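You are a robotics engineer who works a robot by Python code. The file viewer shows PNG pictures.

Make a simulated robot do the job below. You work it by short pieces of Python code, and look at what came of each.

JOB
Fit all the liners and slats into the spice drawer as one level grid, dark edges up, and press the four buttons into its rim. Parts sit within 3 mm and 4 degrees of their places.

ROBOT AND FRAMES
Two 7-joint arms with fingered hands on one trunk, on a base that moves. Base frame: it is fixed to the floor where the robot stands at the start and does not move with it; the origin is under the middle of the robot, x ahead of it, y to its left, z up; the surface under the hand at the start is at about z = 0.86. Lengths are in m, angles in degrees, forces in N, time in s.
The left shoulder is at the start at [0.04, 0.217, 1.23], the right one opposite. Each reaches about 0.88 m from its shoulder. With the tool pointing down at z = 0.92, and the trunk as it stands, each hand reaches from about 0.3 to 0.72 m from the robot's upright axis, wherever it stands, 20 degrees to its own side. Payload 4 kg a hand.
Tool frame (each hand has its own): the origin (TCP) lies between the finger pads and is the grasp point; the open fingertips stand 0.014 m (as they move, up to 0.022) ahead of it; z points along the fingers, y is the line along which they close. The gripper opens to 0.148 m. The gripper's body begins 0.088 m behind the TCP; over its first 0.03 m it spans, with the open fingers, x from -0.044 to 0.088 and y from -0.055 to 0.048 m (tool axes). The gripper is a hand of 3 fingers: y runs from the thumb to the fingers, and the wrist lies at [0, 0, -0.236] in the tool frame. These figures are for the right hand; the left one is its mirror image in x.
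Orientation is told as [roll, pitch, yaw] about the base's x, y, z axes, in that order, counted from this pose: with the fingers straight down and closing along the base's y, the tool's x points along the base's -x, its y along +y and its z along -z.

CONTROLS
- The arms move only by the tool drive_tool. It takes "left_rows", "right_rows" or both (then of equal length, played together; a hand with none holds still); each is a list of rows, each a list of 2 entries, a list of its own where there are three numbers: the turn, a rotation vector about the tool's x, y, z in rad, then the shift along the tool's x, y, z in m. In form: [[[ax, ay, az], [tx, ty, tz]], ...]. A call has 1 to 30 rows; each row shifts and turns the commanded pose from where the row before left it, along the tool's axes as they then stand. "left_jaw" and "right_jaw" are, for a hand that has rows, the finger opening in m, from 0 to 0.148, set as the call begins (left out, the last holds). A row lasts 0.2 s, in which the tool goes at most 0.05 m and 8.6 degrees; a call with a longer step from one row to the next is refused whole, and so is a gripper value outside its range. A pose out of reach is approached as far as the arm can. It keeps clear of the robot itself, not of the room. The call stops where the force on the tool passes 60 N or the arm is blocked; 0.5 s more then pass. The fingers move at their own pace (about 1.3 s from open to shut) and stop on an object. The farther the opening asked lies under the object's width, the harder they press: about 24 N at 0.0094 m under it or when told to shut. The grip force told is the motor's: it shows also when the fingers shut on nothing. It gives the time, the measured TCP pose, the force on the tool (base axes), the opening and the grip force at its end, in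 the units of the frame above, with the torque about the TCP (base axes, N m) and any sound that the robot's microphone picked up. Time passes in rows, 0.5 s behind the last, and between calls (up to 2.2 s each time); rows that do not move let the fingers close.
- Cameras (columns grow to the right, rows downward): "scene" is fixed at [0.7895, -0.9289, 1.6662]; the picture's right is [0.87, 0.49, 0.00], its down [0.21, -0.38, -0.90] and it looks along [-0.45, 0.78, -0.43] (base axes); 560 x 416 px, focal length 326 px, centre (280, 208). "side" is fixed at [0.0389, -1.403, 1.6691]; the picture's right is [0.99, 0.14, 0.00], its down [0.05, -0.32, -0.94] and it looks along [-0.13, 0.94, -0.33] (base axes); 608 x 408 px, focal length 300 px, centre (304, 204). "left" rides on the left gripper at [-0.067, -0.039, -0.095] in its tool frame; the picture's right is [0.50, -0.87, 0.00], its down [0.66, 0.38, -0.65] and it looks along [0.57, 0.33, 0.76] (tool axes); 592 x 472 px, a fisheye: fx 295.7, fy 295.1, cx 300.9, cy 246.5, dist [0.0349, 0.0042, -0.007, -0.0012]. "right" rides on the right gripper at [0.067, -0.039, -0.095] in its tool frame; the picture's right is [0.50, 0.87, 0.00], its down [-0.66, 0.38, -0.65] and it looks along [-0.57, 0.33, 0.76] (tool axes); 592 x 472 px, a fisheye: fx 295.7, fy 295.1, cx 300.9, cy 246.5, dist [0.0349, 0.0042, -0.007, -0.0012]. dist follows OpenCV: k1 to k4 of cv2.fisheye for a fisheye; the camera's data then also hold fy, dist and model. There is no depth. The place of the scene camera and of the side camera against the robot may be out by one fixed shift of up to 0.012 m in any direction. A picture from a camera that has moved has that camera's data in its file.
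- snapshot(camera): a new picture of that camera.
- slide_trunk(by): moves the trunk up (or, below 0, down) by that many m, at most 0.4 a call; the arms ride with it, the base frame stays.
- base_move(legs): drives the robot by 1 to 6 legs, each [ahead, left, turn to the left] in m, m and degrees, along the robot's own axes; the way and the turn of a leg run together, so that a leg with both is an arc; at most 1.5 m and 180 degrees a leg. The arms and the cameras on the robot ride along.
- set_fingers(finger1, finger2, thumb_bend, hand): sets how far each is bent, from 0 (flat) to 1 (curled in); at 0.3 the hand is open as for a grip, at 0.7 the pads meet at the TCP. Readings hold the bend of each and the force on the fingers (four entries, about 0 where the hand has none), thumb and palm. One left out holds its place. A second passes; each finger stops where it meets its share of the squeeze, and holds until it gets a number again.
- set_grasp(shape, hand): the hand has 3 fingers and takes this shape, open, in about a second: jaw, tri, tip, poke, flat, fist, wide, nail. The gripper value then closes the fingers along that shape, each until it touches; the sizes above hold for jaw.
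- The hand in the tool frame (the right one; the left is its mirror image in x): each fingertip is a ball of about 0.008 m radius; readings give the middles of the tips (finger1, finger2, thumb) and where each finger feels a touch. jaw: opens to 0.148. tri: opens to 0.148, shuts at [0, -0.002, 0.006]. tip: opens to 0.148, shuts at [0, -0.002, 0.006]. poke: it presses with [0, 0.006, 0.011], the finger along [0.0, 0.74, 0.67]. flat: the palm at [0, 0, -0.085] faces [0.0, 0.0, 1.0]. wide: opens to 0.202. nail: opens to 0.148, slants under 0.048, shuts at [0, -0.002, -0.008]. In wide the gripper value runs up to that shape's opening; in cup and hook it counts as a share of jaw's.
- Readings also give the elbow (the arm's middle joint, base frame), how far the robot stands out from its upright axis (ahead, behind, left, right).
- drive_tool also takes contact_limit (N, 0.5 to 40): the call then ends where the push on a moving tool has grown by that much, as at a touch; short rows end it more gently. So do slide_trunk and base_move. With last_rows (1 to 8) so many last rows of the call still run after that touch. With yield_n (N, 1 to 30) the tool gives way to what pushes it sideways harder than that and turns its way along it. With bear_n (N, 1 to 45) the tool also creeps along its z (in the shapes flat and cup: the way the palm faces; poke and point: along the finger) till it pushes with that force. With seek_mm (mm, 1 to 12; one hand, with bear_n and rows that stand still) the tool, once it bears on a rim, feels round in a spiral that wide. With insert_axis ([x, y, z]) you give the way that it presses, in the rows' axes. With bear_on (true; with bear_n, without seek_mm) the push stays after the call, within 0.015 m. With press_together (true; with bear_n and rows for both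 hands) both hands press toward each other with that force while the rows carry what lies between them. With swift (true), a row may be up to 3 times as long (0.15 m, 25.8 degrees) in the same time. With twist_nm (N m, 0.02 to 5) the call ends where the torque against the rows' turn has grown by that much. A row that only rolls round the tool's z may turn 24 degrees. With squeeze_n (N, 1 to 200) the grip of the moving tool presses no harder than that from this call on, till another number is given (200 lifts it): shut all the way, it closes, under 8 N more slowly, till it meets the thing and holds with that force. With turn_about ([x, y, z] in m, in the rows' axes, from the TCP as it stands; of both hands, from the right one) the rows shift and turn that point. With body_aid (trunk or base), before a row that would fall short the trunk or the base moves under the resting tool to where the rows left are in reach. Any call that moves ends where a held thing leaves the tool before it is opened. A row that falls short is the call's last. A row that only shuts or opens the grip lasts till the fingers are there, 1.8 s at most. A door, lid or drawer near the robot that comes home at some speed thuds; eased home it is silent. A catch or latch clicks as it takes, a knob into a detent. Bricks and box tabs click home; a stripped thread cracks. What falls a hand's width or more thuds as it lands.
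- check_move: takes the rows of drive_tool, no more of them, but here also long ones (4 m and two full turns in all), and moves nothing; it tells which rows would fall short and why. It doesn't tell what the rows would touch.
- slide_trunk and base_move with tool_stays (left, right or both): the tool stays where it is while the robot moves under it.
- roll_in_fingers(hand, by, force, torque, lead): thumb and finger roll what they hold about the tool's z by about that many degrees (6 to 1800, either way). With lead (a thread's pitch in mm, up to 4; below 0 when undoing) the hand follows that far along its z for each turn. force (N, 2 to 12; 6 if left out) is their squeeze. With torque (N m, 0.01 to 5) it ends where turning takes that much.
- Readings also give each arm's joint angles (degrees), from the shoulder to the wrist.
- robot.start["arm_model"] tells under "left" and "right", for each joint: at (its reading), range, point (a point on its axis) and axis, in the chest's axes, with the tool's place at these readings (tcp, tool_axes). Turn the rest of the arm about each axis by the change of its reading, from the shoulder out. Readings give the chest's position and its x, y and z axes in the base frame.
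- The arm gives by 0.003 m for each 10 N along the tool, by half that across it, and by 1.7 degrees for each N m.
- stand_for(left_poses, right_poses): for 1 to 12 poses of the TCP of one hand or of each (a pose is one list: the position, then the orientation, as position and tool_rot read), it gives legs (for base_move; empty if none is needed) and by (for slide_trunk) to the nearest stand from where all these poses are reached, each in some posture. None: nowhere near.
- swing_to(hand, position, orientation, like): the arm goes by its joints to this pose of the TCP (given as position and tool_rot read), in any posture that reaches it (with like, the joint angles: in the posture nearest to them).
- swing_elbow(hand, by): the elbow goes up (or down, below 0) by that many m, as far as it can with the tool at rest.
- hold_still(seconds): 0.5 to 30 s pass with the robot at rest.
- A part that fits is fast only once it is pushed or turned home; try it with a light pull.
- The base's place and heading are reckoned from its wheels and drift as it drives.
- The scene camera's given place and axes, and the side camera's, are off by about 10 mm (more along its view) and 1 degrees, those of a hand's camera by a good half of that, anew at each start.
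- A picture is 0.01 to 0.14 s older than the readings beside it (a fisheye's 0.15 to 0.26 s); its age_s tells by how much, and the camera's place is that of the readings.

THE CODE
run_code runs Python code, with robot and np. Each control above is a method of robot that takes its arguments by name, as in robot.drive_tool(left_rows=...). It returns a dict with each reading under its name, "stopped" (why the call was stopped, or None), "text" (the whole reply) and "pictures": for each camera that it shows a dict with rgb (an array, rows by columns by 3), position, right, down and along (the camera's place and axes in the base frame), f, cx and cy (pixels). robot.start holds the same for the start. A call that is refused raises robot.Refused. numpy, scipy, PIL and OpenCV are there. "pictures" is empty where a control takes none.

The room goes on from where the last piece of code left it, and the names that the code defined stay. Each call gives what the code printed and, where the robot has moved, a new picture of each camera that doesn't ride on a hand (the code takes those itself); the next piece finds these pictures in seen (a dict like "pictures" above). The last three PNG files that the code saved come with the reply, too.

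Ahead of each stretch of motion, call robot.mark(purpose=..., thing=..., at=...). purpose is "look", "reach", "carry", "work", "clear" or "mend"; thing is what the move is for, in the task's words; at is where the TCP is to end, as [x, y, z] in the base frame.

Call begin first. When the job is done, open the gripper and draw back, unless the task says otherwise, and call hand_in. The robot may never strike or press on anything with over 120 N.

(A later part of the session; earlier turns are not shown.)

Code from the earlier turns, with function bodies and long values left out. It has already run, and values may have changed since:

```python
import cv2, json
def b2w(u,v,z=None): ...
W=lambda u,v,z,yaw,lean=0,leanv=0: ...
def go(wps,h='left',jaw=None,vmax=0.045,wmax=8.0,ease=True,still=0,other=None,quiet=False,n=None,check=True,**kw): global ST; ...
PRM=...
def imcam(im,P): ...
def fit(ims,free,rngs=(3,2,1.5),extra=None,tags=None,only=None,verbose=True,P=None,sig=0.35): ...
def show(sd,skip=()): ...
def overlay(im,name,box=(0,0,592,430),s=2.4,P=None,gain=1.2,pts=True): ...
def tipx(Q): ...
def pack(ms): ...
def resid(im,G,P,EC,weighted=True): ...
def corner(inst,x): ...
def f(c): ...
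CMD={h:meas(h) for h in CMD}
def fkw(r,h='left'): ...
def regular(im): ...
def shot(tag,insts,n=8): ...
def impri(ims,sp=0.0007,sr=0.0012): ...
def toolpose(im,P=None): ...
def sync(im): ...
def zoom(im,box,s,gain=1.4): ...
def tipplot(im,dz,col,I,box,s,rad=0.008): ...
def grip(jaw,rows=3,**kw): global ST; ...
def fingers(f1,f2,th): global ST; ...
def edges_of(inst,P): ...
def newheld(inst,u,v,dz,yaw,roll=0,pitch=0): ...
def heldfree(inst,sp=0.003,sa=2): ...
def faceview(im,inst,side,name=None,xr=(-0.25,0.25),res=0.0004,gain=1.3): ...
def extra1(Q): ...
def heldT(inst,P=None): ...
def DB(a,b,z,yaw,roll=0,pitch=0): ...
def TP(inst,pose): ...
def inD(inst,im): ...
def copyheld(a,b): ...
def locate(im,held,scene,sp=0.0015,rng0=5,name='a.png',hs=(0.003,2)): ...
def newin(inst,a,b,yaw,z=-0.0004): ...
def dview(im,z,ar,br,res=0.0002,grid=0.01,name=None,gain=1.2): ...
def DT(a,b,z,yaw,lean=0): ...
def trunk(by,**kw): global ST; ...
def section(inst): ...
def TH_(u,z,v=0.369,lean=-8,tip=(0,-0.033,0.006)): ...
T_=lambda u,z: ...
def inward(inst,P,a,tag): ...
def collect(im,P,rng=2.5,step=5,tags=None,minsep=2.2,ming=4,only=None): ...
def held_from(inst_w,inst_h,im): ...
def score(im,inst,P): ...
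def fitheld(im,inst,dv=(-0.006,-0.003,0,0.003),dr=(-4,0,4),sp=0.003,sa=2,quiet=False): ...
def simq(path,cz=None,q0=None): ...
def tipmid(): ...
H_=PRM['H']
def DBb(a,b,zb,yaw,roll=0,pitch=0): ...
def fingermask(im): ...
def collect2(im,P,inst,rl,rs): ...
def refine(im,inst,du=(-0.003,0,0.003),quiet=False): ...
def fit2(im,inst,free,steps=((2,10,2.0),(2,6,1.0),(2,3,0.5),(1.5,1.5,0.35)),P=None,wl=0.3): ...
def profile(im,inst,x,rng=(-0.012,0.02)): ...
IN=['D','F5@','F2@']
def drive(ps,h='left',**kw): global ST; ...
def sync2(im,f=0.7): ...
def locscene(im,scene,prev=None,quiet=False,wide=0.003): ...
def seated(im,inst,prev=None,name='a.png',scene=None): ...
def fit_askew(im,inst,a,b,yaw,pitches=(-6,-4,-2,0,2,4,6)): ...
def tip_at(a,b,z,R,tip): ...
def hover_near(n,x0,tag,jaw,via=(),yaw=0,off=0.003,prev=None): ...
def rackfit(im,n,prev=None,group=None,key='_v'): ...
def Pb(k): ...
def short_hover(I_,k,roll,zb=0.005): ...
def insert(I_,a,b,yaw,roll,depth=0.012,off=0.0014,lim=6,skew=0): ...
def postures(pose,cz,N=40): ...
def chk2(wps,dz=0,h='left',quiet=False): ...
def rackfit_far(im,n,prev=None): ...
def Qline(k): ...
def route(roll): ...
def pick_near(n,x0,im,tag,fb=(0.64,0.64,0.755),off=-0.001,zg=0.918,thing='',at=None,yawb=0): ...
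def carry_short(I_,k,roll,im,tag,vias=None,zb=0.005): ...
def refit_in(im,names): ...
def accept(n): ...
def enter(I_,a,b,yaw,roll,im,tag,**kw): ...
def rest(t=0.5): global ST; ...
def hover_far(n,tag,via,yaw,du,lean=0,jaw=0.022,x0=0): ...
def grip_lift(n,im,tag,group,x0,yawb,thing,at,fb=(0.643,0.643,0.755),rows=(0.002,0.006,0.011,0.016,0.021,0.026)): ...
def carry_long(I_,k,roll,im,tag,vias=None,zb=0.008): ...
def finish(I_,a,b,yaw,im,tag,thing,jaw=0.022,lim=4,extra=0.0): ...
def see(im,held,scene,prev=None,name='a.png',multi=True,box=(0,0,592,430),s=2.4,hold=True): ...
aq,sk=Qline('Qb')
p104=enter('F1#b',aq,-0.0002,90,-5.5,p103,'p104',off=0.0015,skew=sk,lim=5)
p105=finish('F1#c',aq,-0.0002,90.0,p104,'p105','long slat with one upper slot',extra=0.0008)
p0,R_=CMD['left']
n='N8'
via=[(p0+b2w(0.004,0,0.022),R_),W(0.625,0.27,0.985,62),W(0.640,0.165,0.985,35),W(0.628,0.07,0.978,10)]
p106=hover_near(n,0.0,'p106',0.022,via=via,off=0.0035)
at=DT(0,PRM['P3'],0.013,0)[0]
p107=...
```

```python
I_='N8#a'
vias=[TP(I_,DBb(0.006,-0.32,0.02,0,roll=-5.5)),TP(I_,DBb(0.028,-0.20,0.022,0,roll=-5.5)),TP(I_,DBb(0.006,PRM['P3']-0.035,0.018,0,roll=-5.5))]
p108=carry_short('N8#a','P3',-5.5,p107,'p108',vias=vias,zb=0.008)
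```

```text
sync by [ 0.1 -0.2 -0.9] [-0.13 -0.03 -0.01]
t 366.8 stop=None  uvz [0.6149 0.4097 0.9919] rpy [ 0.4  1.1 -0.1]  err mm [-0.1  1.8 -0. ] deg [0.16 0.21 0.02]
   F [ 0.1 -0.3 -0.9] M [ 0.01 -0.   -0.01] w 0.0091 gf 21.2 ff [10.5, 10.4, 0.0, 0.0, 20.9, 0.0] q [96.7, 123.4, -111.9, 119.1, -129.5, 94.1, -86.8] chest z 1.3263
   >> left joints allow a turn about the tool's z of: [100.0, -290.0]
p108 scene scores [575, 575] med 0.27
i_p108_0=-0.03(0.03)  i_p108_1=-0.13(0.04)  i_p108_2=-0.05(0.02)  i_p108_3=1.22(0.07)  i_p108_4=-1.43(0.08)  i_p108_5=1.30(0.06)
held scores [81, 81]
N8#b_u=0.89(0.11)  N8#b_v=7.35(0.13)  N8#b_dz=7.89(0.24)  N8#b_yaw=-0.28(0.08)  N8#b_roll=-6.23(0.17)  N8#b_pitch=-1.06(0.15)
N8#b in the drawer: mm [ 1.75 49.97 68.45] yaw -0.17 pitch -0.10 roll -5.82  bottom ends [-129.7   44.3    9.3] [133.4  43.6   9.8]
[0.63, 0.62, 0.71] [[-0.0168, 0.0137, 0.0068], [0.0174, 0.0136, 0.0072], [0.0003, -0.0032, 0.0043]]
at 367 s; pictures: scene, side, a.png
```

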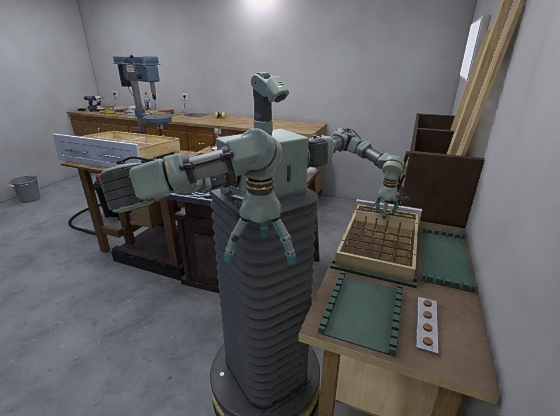

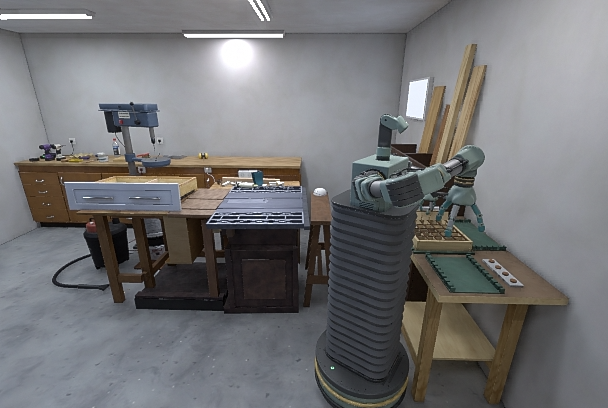

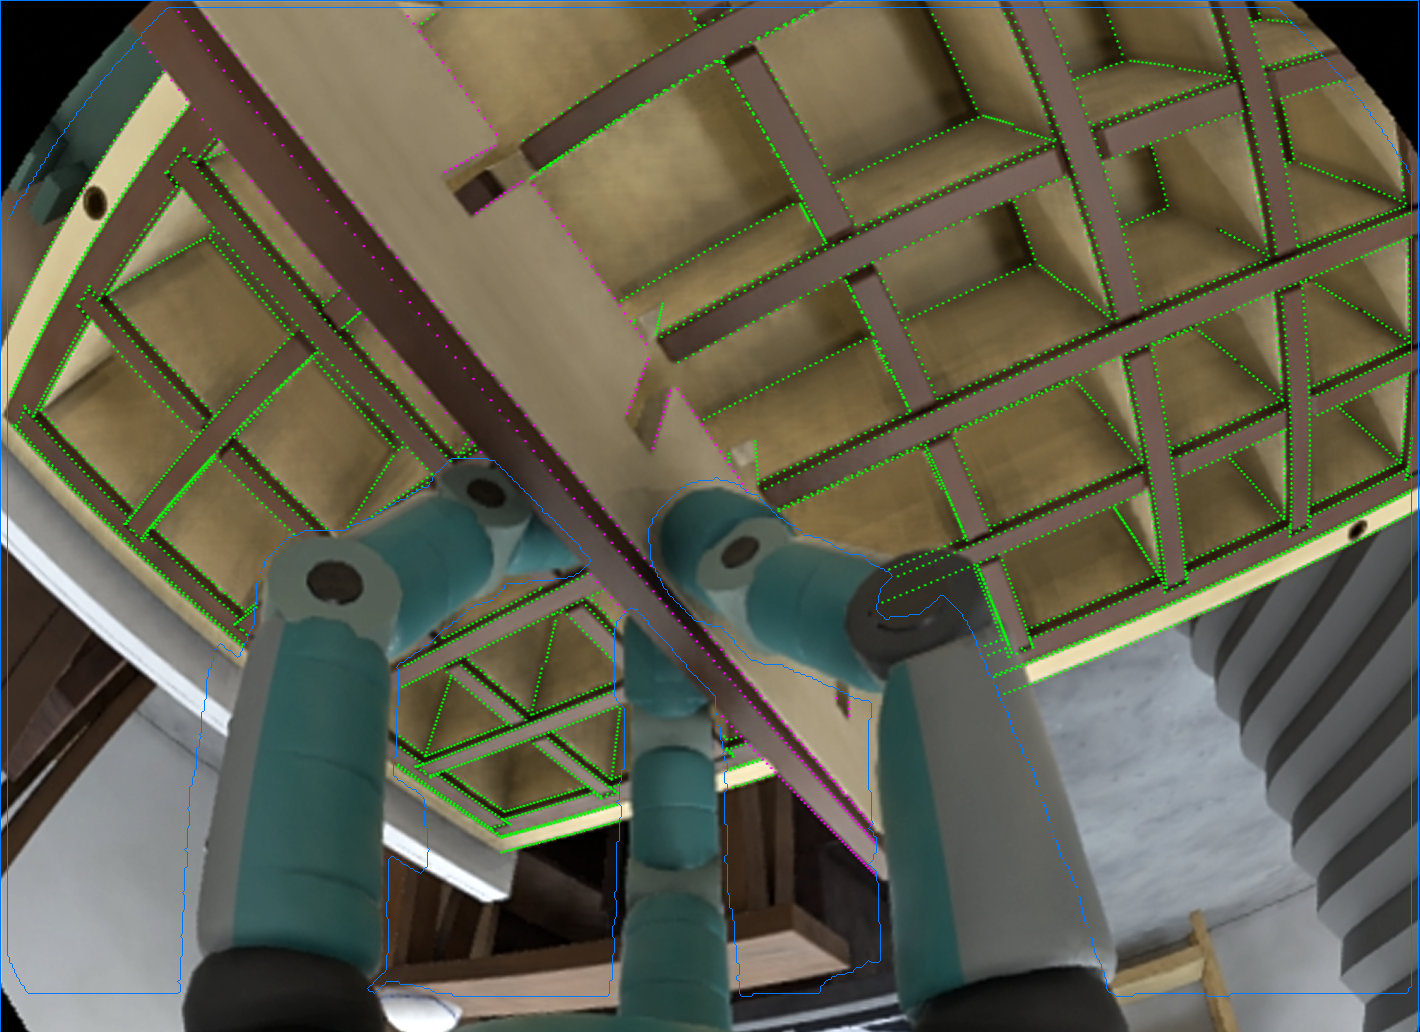

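```python
p109=enter('N8#b',0.0003,PRM['P3']-0.0002,0,-5.5,p108,'p109')
```

```text
sync by [ 1.  -0.2  1.2] [ 0.15  0.07 -0.06]
t 369.8 stop=None  uvz [0.611  0.4075 0.9721] rpy [4.4 1.3 0.2]  err mm [-3.6  2.1  0.6] deg [-0.46  0.26  0.15]
   F [ 0.4 -0.9 -0.2] M [-0.   -0.01 -0.01] w 0.009 gf 21.2 ff [10.5, 10.8, 0.1, 0.0, 20.7, 0.1] q [97.2, 121.2, -117.1, 121.0, -135.2, 92.9, -80.2] chest z 1.3251
   >> left joints allow a turn about the tool's z of: [110.0, -280.0]
p109 scene scores [610, 610, 608] med 0.27
i_p109_0=-0.35(0.02)  i_p109_1=-0.21(0.03)  i_p109_2=0.03(0.02)  i_p109_3=2.54(0.05)  i_p109_4=-1.10(0.06)  i_p109_5=1.38(0.05)
held scores [68, 64]
N8#c_u=1.57(0.19)  N8#c_v=7.04(0.13)  N8#c_dz=8.36(0.25)  N8#c_yaw=0.09(0.14)  N8#c_roll=-5.88(0.18)  N8#c_pitch=-0.02(0.25)
N8#c in the drawer: mm [ 0.09 46.67 49.01] yaw 0.60 pitch 1.07 roll -1.79  bottom ends [-132.5   43.4   -7.7] [130.5  46.2 -12.6]
[0.63, 0.62, 0.71] [[-0.0168, 0.0137, 0.0068], [0.0174, 0.0136, 0.0072], [0.0003, -0.0032, 0.0043]]
at 370 s; pictures: scene, side, a.png
```

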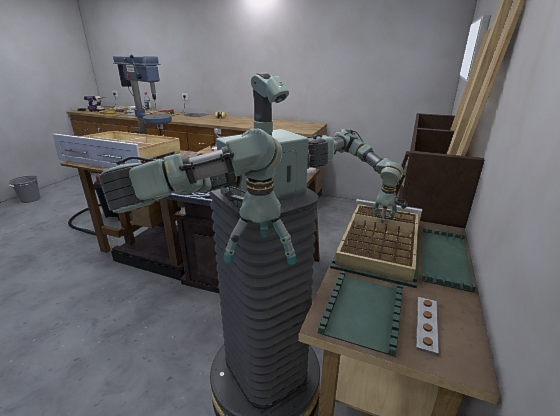

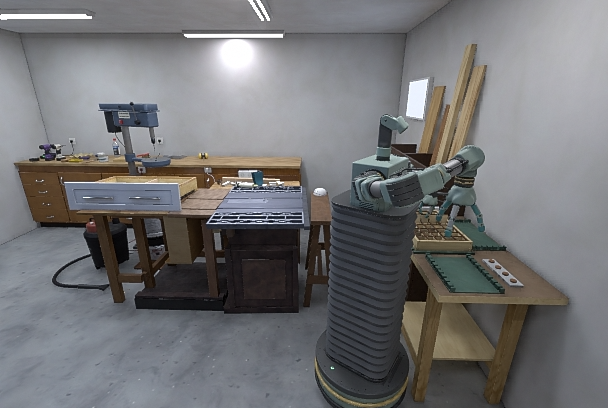

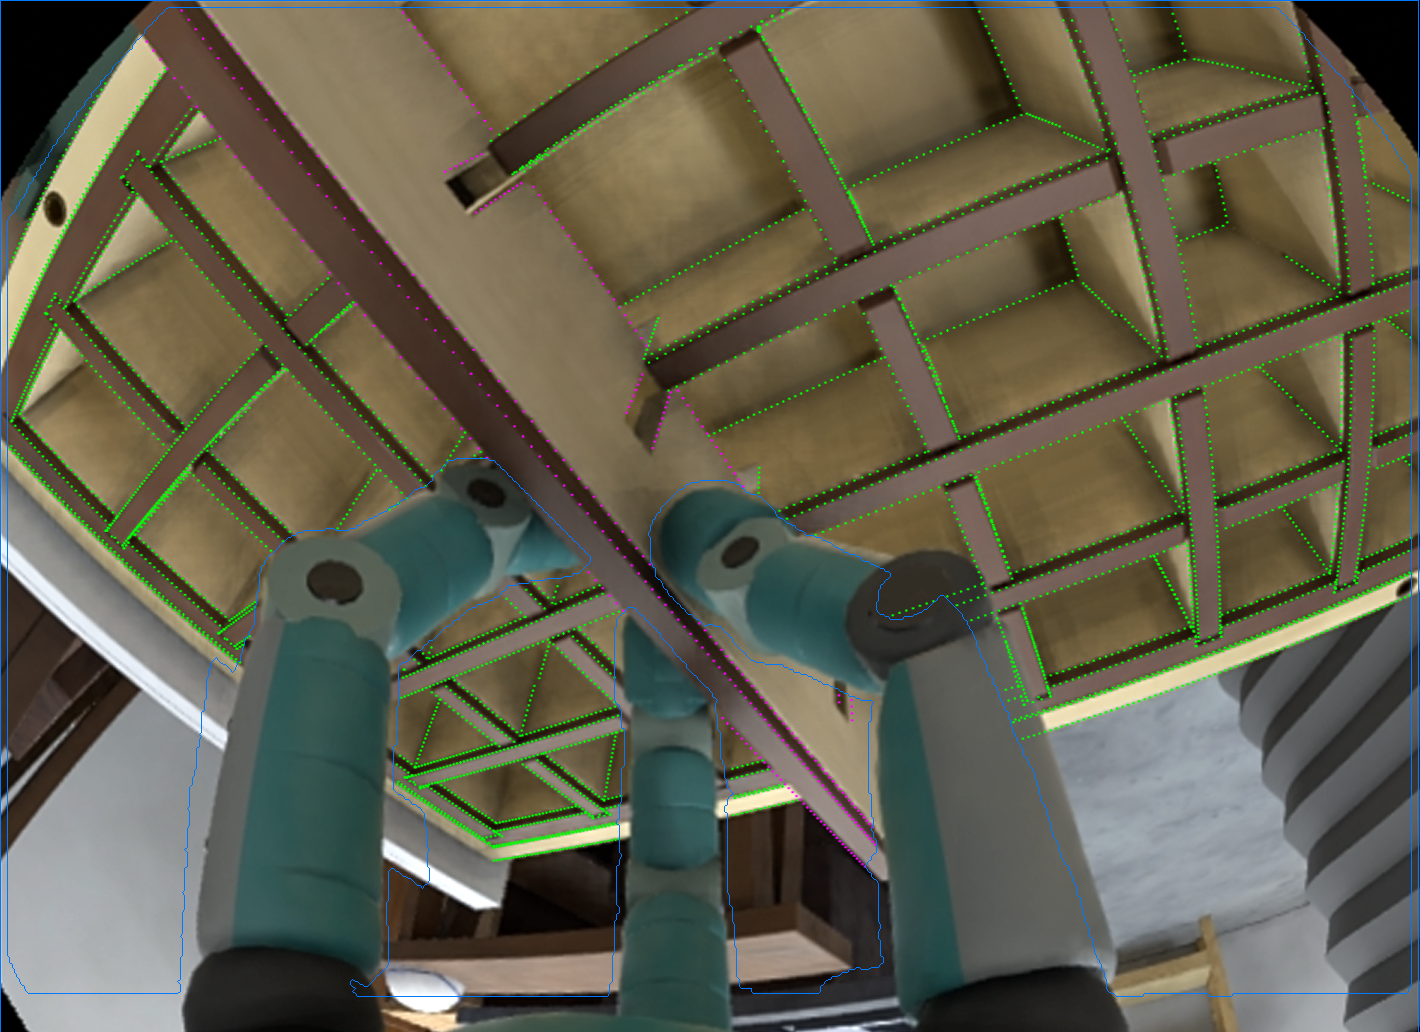

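```python
from PIL import Image
a=zoom(p108,(160,0,400,380),3.0,1.4) if False else None
def rawzoom(im,box,s,gain=1.4):
    x0,y0,x1,y1=box; A=np.clip(im['rgb'][y0:y1,x0:x1].astype(float)*gain,0,255).astype(np.uint8)
    return cv2.resize(A,None,fx=s,fy=s,interpolation=cv2.INTER_CUBIC)
print(p108.keys())
A=np.hstack([rawzoom(p,(165,0,285,200),5) for p in (p108,p109)]); B=np.hstack([rawzoom(p,(280,260,400,380),5) for p in (p108,p109)])
Image.fromarray(np.vstack([A,B])).save('b.png')
for k in ['u','v','dz','yaw','roll','pitch']: PRM['N8#c_'+k]=PRM['N8#b_'+k]
sd,sc_,n_=fit2(p109,'N8#c',heldfree('N8#c',0.0005,0.3),steps=((1.5,1.5,0.35),)); show(sd); print(sc_); inD('N8#c',p109); overlay(p109,'a.png',gain=1.3)
```

```text
dict_keys(['position', 'right', 'down', 'along', 'f', 'cx', 'cy', 'fy', 'dist', 'model', 'age_s', 'rgb', 'cam', 'tag', 'tips', 'q', 'tcp', 'raw', 'reg', 'insts', 'cmd', 'rd', 'mask', 'lin', 'G', 'ms'])
N8#c_u=0.82(0.11)  N8#c_v=7.41(0.12)  N8#c_dz=7.71(0.22)  N8#c_yaw=-0.43(0.09)  N8#c_roll=-5.77(0.15)  N8#c_pitch=-1.06(0.17)
63.92531600882395
N8#c in the drawer: mm [-0.67 47.07 48.41] yaw 0.01 pitch 0.07 roll -1.69  bottom ends [-132.3   45.3  -10.6] [130.8  45.4 -10.9]
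at 370 s; pictures: b.png, a.png
```

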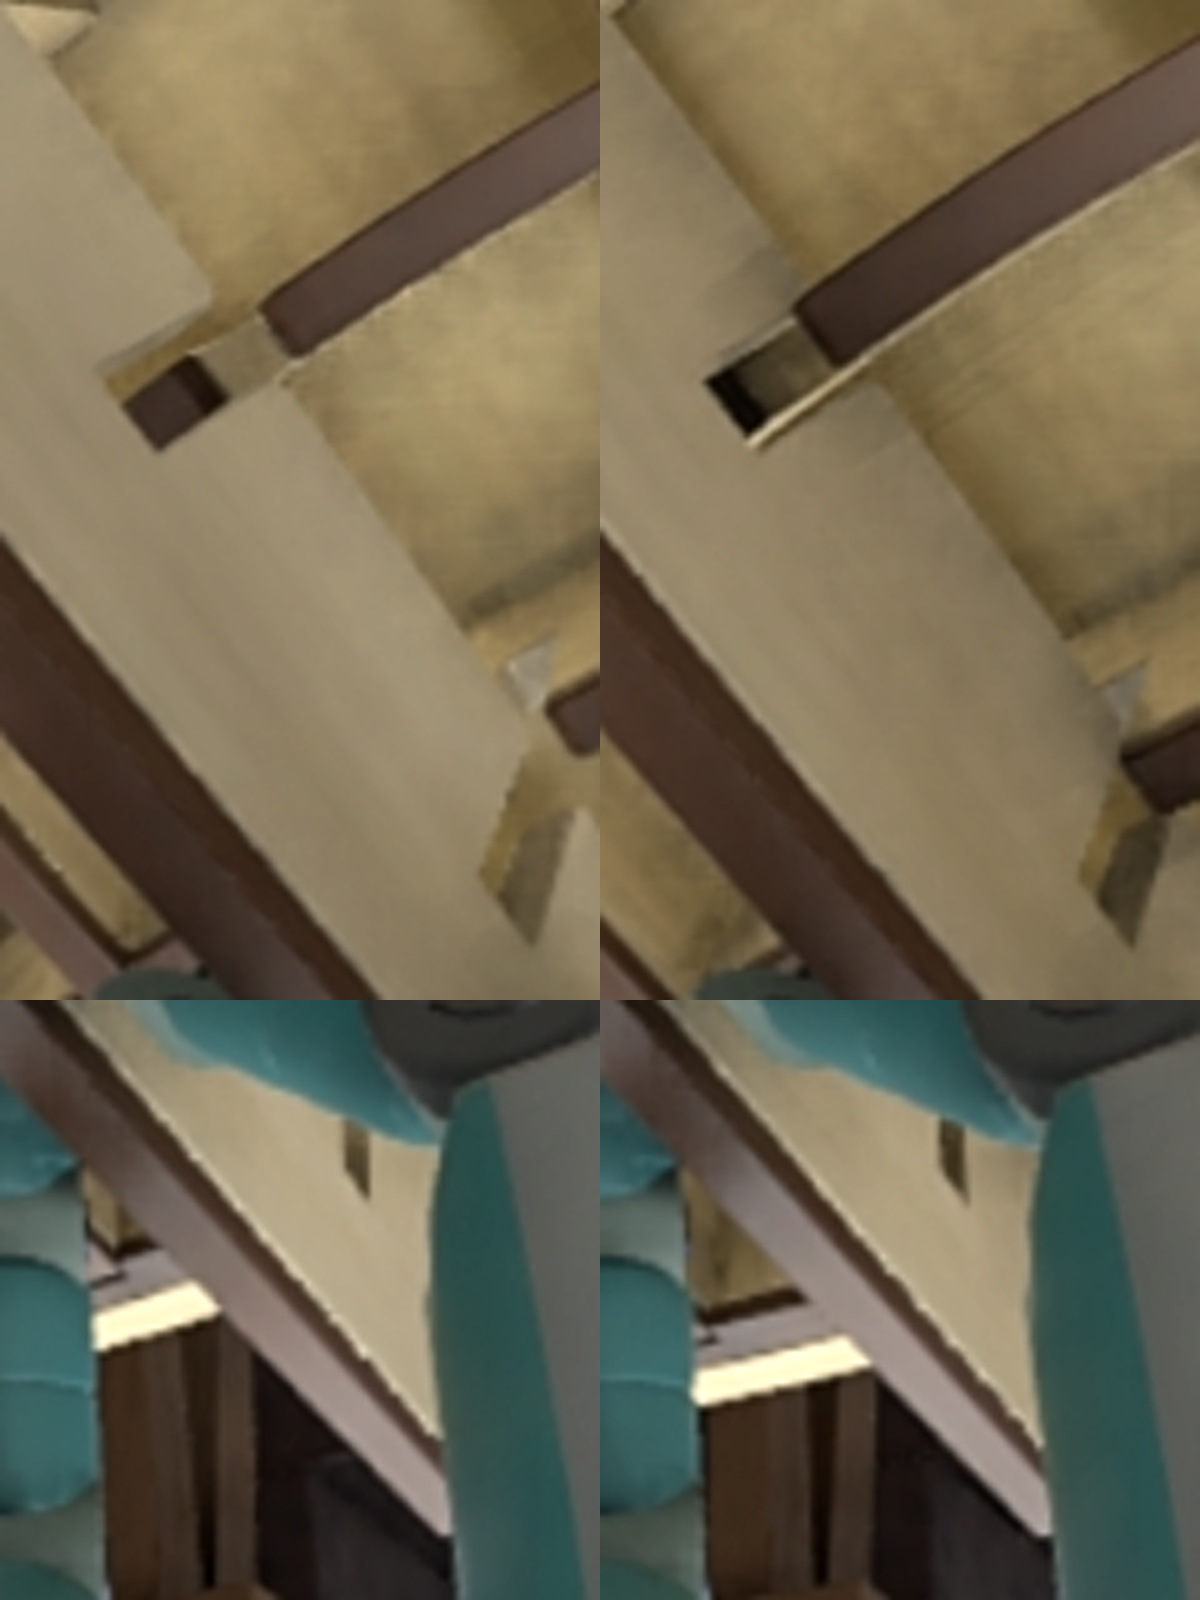

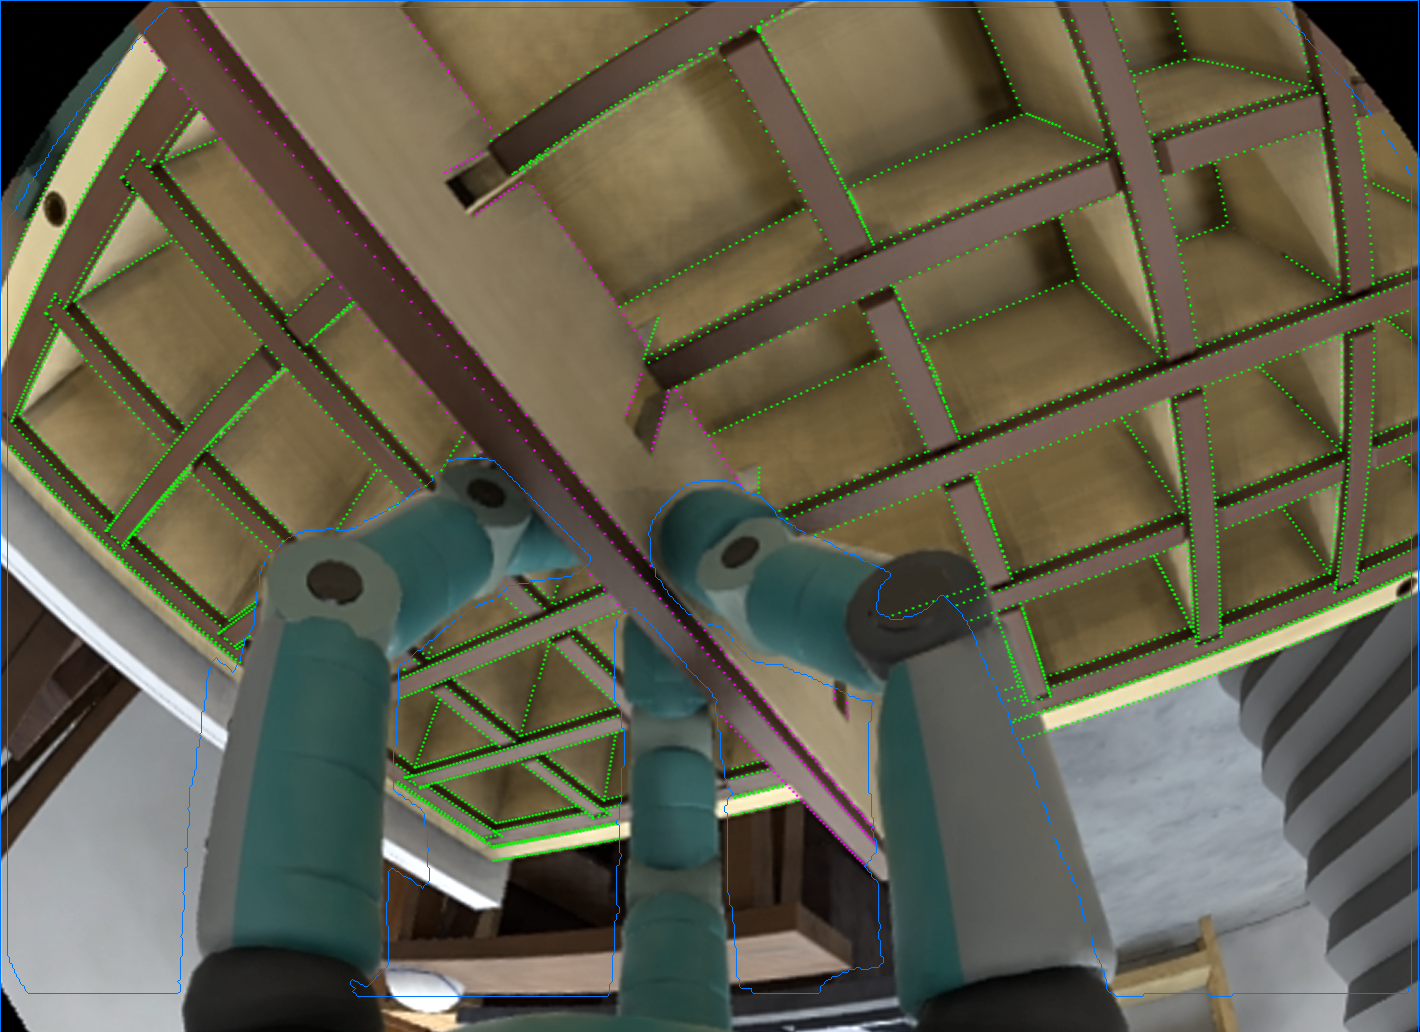

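```python
p110=finish('N8#c',0.0003,PRM['P3']-0.0002,0,p109,'p110','short slat with only lower slots',extra=0.0008)
```

```text
sync by [-0.6 -0.2  1. ] [-0.54  0.04  0.11]
t 371.6 stop=stopped in row 5 (left hand): the force on the tool changed by as much as was asked; the commanded pose now lies on the row's line, as far along as the tool got  uvz [0.6133 0.4049 0.9507] rpy [6.2 1.3 0.1]  err mm [-1.4  0.8  2.8] deg [ 0.43  0.29 -0.13]
   F [ 0.5  0.6 -0.7] M [-0.02 -0.03  0.02] w 0.0091 gf 21.1 ff [10.9, 10.7, 0.0, 0.1, 20.9, 0.1] q [97.9, 119.2, -122.5, 120.2, -137.6, 89.3, -75.8] chest z 1.3252
   >> left joints allow a turn about the tool's z of: [110.0, -270.0]
   >> stopped in row 5 (left hand): the force on the tool changed by as much as was asked; the commanded pose now lies on the row's line, as far along as the tool got
p110 scene scores [580, 580, 580] med 0.27
i_p110_0=-0.06(0.02)  i_p110_1=-0.14(0.02)  i_p110_2=0.08(0.02)  i_p110_3=1.36(0.04)  i_p110_4=-2.13(0.05)  i_p110_5=0.99(0.04)
held scores [33, 34]
N8#e_u=0.78(0.32)  N8#e_v=9.66(0.31)  N8#e_dz=4.17(0.54)  N8#e_yaw=-0.51(0.26)  N8#e_roll=-8.78(0.46)  N8#e_pitch=-2.07(0.44)
N8#e in the drawer: mm [ 0.13 47.69 23.45] yaw -0.23 pitch -0.97 roll -2.72  bottom ends [-130.4   45.4  -37.9] [132.6  44.4 -33.4]
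at 372 s; pictures: scene, side, a.png
```

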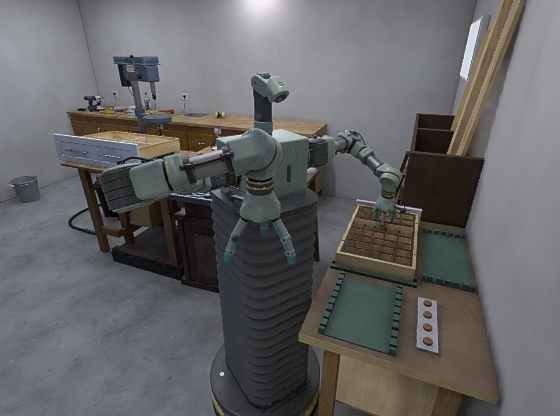

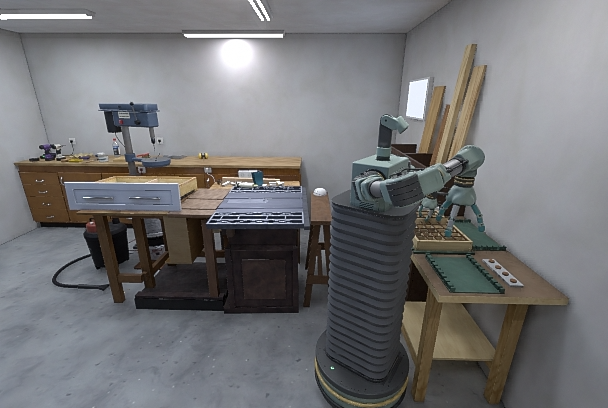

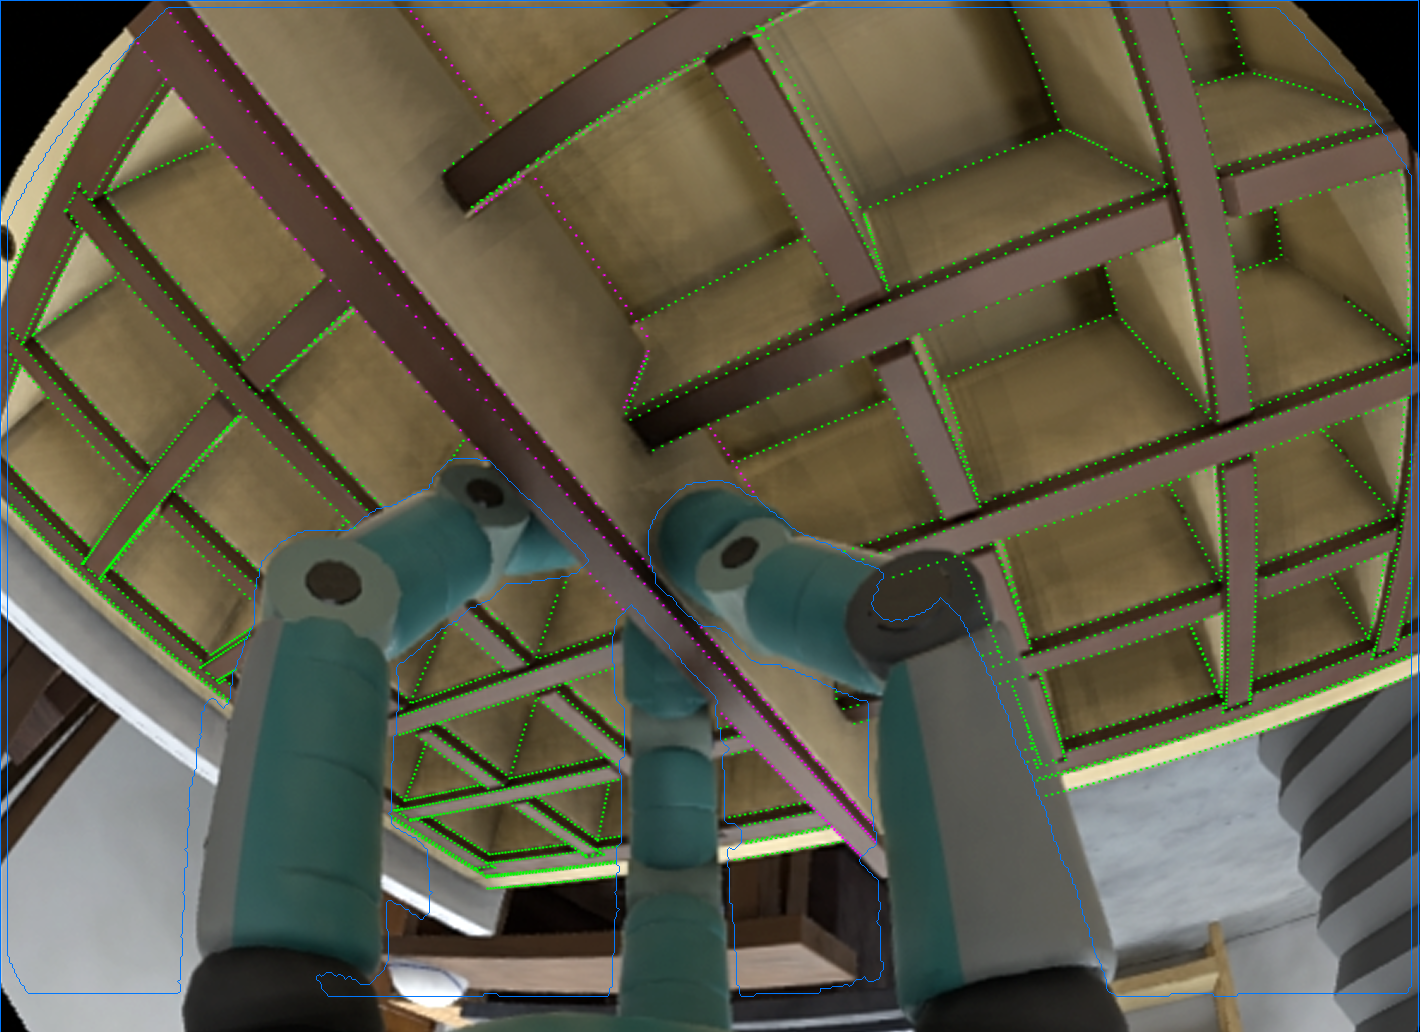

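```python
for k in ['u','v','dz','yaw','roll','pitch']: PRM['N8#e_'+k]=PRM['N8#c_'+k]
inD('N8#e',p110)
r=rest() if 'rest' in globals() else None
p111=shot('p111',IN+['N8#e']); locscene(p111,IN,p110); inD('N8#e',p111)
print({k:PRM[k] for k in PRM if not any(k.startswith(x) for x in ('i_','N','F'))})
refit_in(p111,['F6@','F4@','F3@','F1@'])
Image.fromarray(np.vstack([np.hstack([rawzoom(p,(165,40,285,200),5) for p in (p109,p111)]),np.hstack([rawzoom(p,(280,260,400,380),5) for p in (p109,p111)])])).save('b.png')
```

```text
N8#e in the drawer: mm [ 0.26 45.08 26.74] yaw -0.04 pitch 0.02 roll 0.30  bottom ends [-131.3   45.5  -32.4] [131.8  45.3 -32.5]
p111 scene scores [574, 574, 574] med 0.27
i_p111_0=-0.05(0.02)  i_p111_1=-0.15(0.02)  i_p111_2=0.09(0.02)  i_p111_3=1.86(0.04)  i_p111_4=-2.32(0.05)  i_p111_5=0.96(0.04)
N8#e in the drawer: mm [ 0.24 45.08 26.77] yaw -0.03 pitch 0.04 roll 0.30  bottom ends [-131.3   45.5  -32.3] [131.7  45.3 -32.5]
{'D_u': 0.6151078646923498, 'D_v': 0.3649887163336759, 'D_yaw': -0.30867409515681576, 'D_z': 0.9327807210914182, 'D_a': 0.13952219226446683, 'D_b': 0.23902484064628615, 'D_t': 0.011803806702262507, 'D_zf': 0.8723720907915538, 'ts': 0.007691446621278833, 'tl': 0.011775140510703193, 'H': 0.0592071917376118, 'LL': 0.4771769604860816, 'LS': 0.4618280368681382, 'LN': 0.2630507884332985, 'sw': 0.009070943950878995, 'gd': 0.005042694369670874, 'rb': 0.012254066437618994, 'zr': 0.9260127399319394, 'P1': 0.1674247404968058, 'P2': 0.11160654406044748, 'P3': 0.04588358602470004, 'P4': -0.00794426025582651, 'P5': -0.06764431749513895, 'P6': -0.11949543116236166, 'P7': -0.17539829807156085, 'Qa': -0.0818538242909723, 'Qb': -0.033936556198694616, 'Qc': 0.015851646767356047, 'Qd': 0.0715435216816164, 'c_rx': 0.0005410291314712325, 'c_ry': -0.0057412929382880265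, 'c_rz': 0.003278095793273824, 'c_x': 0.007965767369233207, 'c_y': 0.001531558905938457, 'c_z': -0.004611008397371831, 'eb': 0.0, 'rc_rx': 0.004965197093152313, 'rc_ry': 0.02031854322310008, 'rc_rz': 0.0057349235388727375, 'rc_x': 0.006430586042055712, 'rc_y': 0.0058962811053253055, 'rc_z': 0.006919872838827353, 'o_u': 0.00028357515349318924, 'o_v': -0.002830520264218062, 'o_yaw': 0.002995437152062193, 'bd': 0.004390253106890309}
p111 973 median |r| 0.22 px
F6@ a16.7 b0.2 y-0.04  F4@ a-81.1 b-0.3 y0.00  F3@ a72.1 b-0.2 y0.00  F1@ a-33.4 b-0.7 y-0.02
at 372 s; pictures: scene, side, b.png
```

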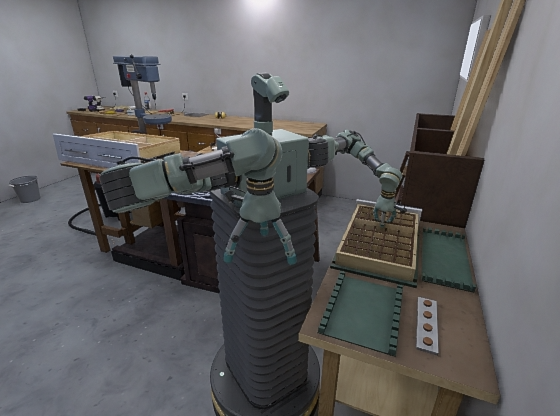

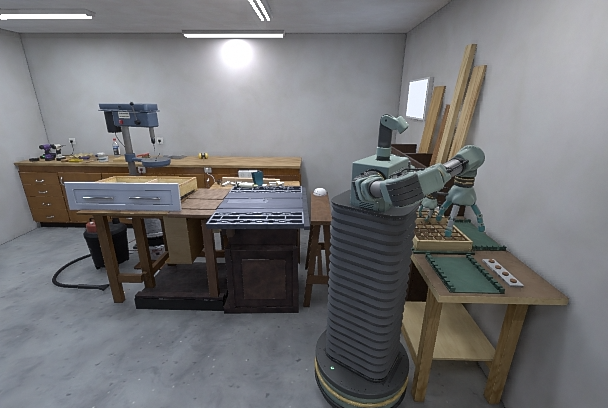

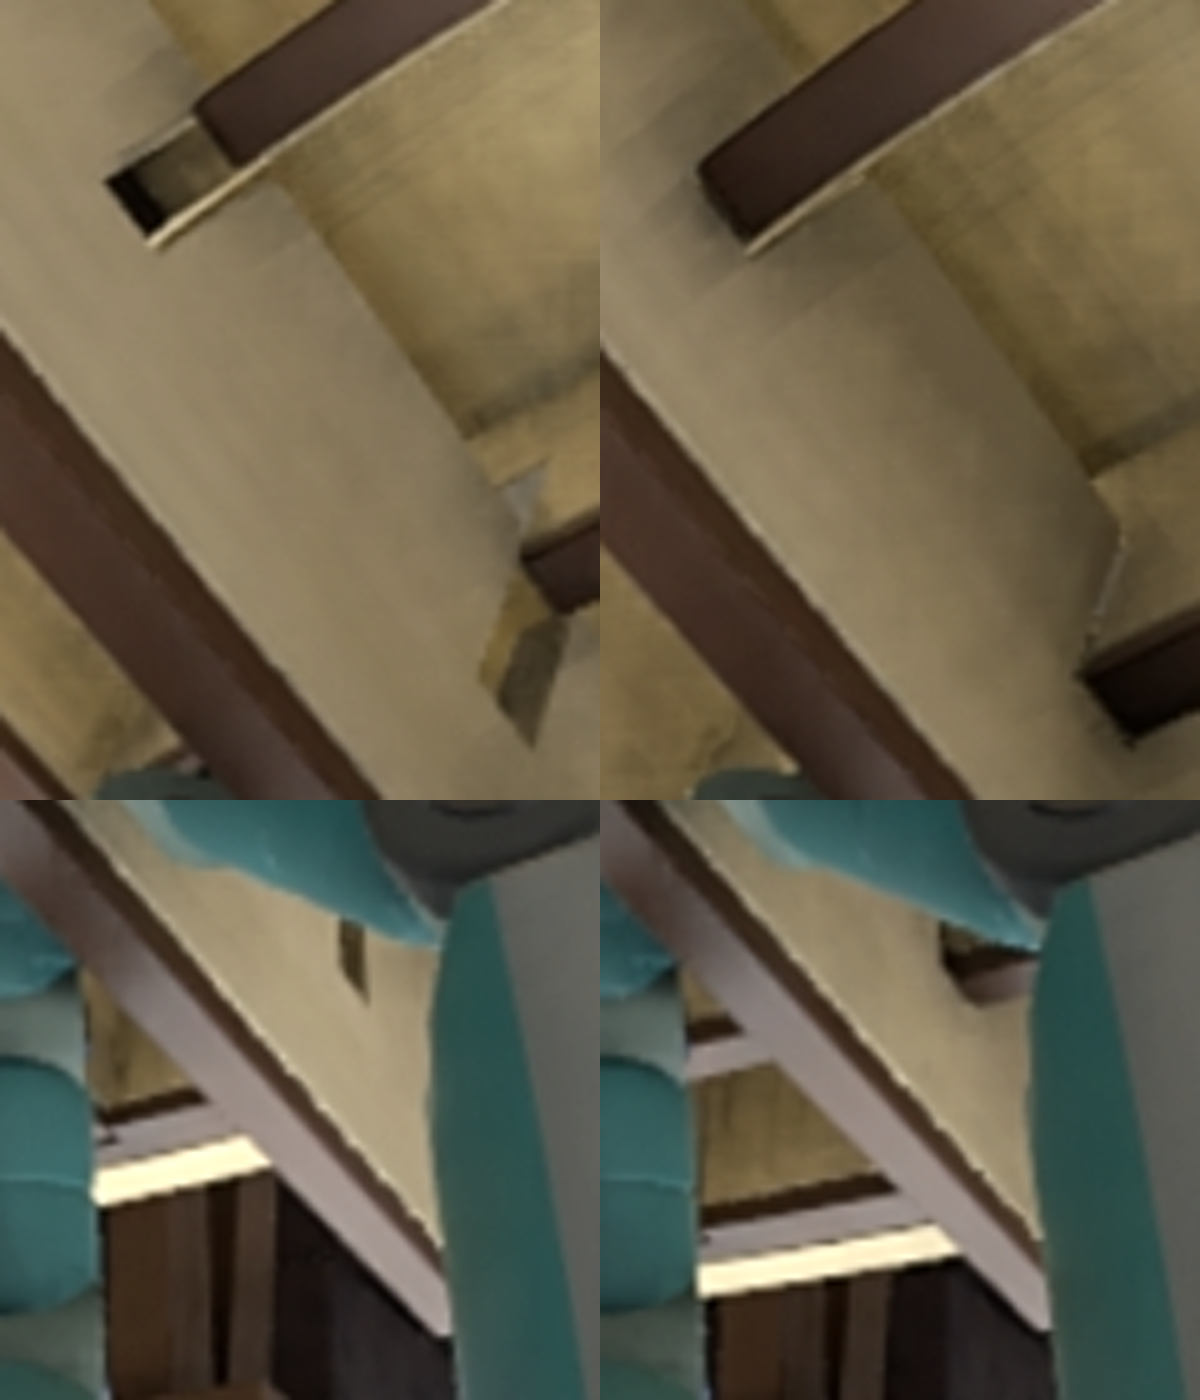

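```python
I_='N8#e'; sync2(p111,1.0)
top=PRM[I_+'_dz']+0.0150+0.0008; b=PRM['P3']+0.0001
r=go([TP(I_,DBb(0.0003,b,0.0275-H_,0))],n=1,ease=False,contact_limit=5,quiet=True) if False else None
r=drive([TP(I_,DBb(0.0003,b,0.0272-H_,0)),TP(I_,DBb(0.0003,b,0.0255-H_,0)),TP(I_,DBb(0.0003,b,top-H_,0))],contact_limit=5)
p112=shot('p112',IN+[I_]); locscene(p112,IN,p111); inD(I_,p112); overlay(p112,'a.png',gain=1.3)
```

```text
sync by [ 1.1 -1.3  0.3] [-0.08 -0.28  0.06]
t 373.2 stop=None  uvz [0.6136 0.4059 0.9477] rpy [5.7 1.1 0.1]  err mm [-1.1  1.6 -0.2] deg [-0.07  0.09 -0.12]
   F [-0.6  0.6 -0.4] M [0.   0.02 0.01] w 0.0091 gf 21.6 ff [10.9, 10.6, 0.0, 0.0, 21.6, 0.0] q [98.1, 119.5, -122.9, 119.7, -137.0, 88.3, -76.2] chest z 1.3252
   >> left joints allow a turn about the tool's z of: [110.0, -270.0]
p112 scene scores [617, 617, 616] med 0.24
i_p112_0=-0.07(0.02)  i_p112_1=-0.22(0.02)  i_p112_2=0.04(0.02)  i_p112_3=1.14(0.04)  i_p112_4=-2.01(0.05)  i_p112_5=2.09(0.04)
N8#e in the drawer: mm [-0.29 46.07 25.31] yaw -0.04 pitch -0.12 roll -0.16  bottom ends [-131.7   46.   -34.2] [131.4  45.8 -33.6]
at 373 s; pictures: scene, side, a.png
```

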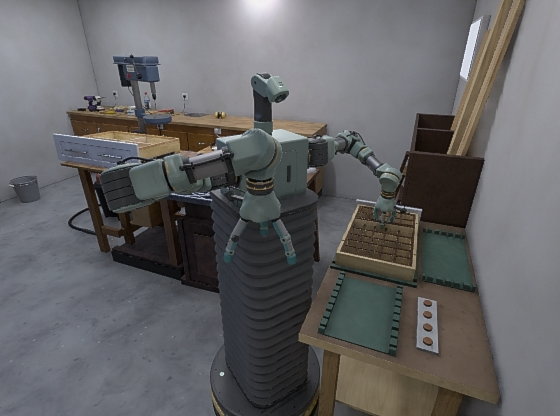

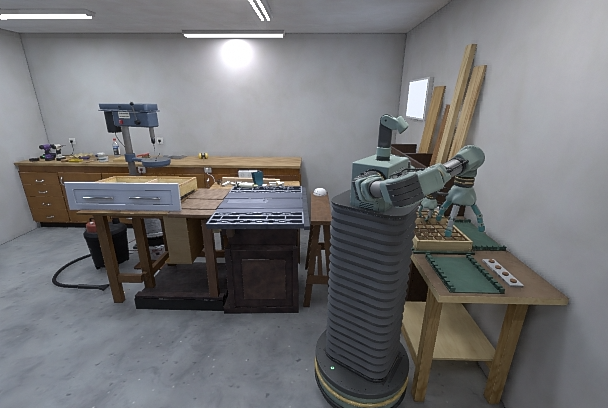

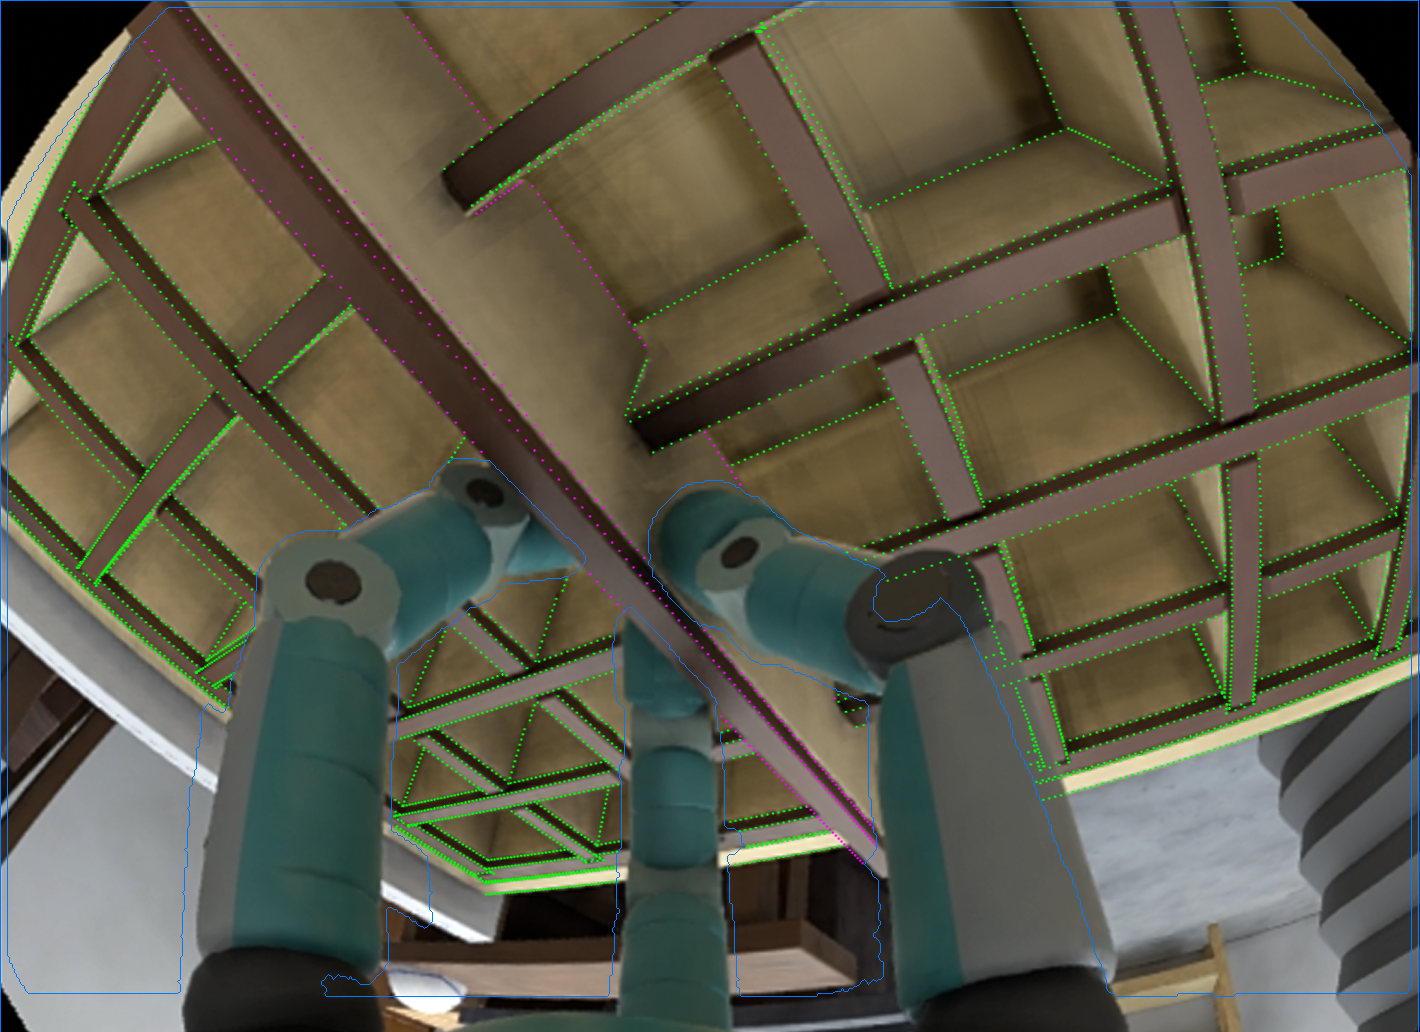

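```python
robot.mark(purpose='clear',thing='short slat with only lower slots',at=[float(x) for x in CMD['left'][0]])
r=grip(0.022,4); n='N8@'; newin(n,0.0006,PRM['P3']-0.0001,0)
p113=shot('p113',IN+[n]); locscene(p113,IN,p112)
fit_askew(p113,n,0.0006,PRM['P3']-0.0001,0,(-4,-2,0,2,4)); overlay(p113,'a.png',gain=1.3)
```

```text
t 374.5 stop=None  uvz [0.6135 0.4057 0.9481] rpy [5.7 1.1 0.1]  err mm [-1.2  1.4  0.2] deg [-0.07  0.09 -0.12]
   F [ 0.3 -0.2  0.4] M [-0.   -0.02  0.  ] w 0.0241 gf 0.1 ff [0.0, 0.0, 0.1, 0.0, 0.0, 0.0] q [98.1, 119.5, -122.9, 119.7, -137.0, 88.4, -76.2] chest z 1.3252
   >> left joints allow a turn about the tool's z of: [110.0, -270.0]
   tips [[-0.0186, 0.0101, 0.0059], [0.0171, 0.0117, 0.006], [0.0007, -0.0174, 0.0051]] touch None mean F [ 0.01 -0.09 -0.15]
p113 scene scores [656, 656, 655] med 0.23
i_p113_0=-0.03(0.02)  i_p113_1=-0.21(0.02)  i_p113_2=0.01(0.02)  i_p113_3=1.31(0.03)  i_p113_4=-1.95(0.05)  i_p113_5=0.88(0.03)
[59, 58, 34, 22, 13]
N8@ in the drawer: mm [ 0.95 46.33 -1.9 ] yaw 0.07 pitch -0.10 roll -0.23  bottom ends [-130.5   45.9  -61.3] [132.6  46.3 -60.9]
at 374 s; pictures: scene, side, a.png
```

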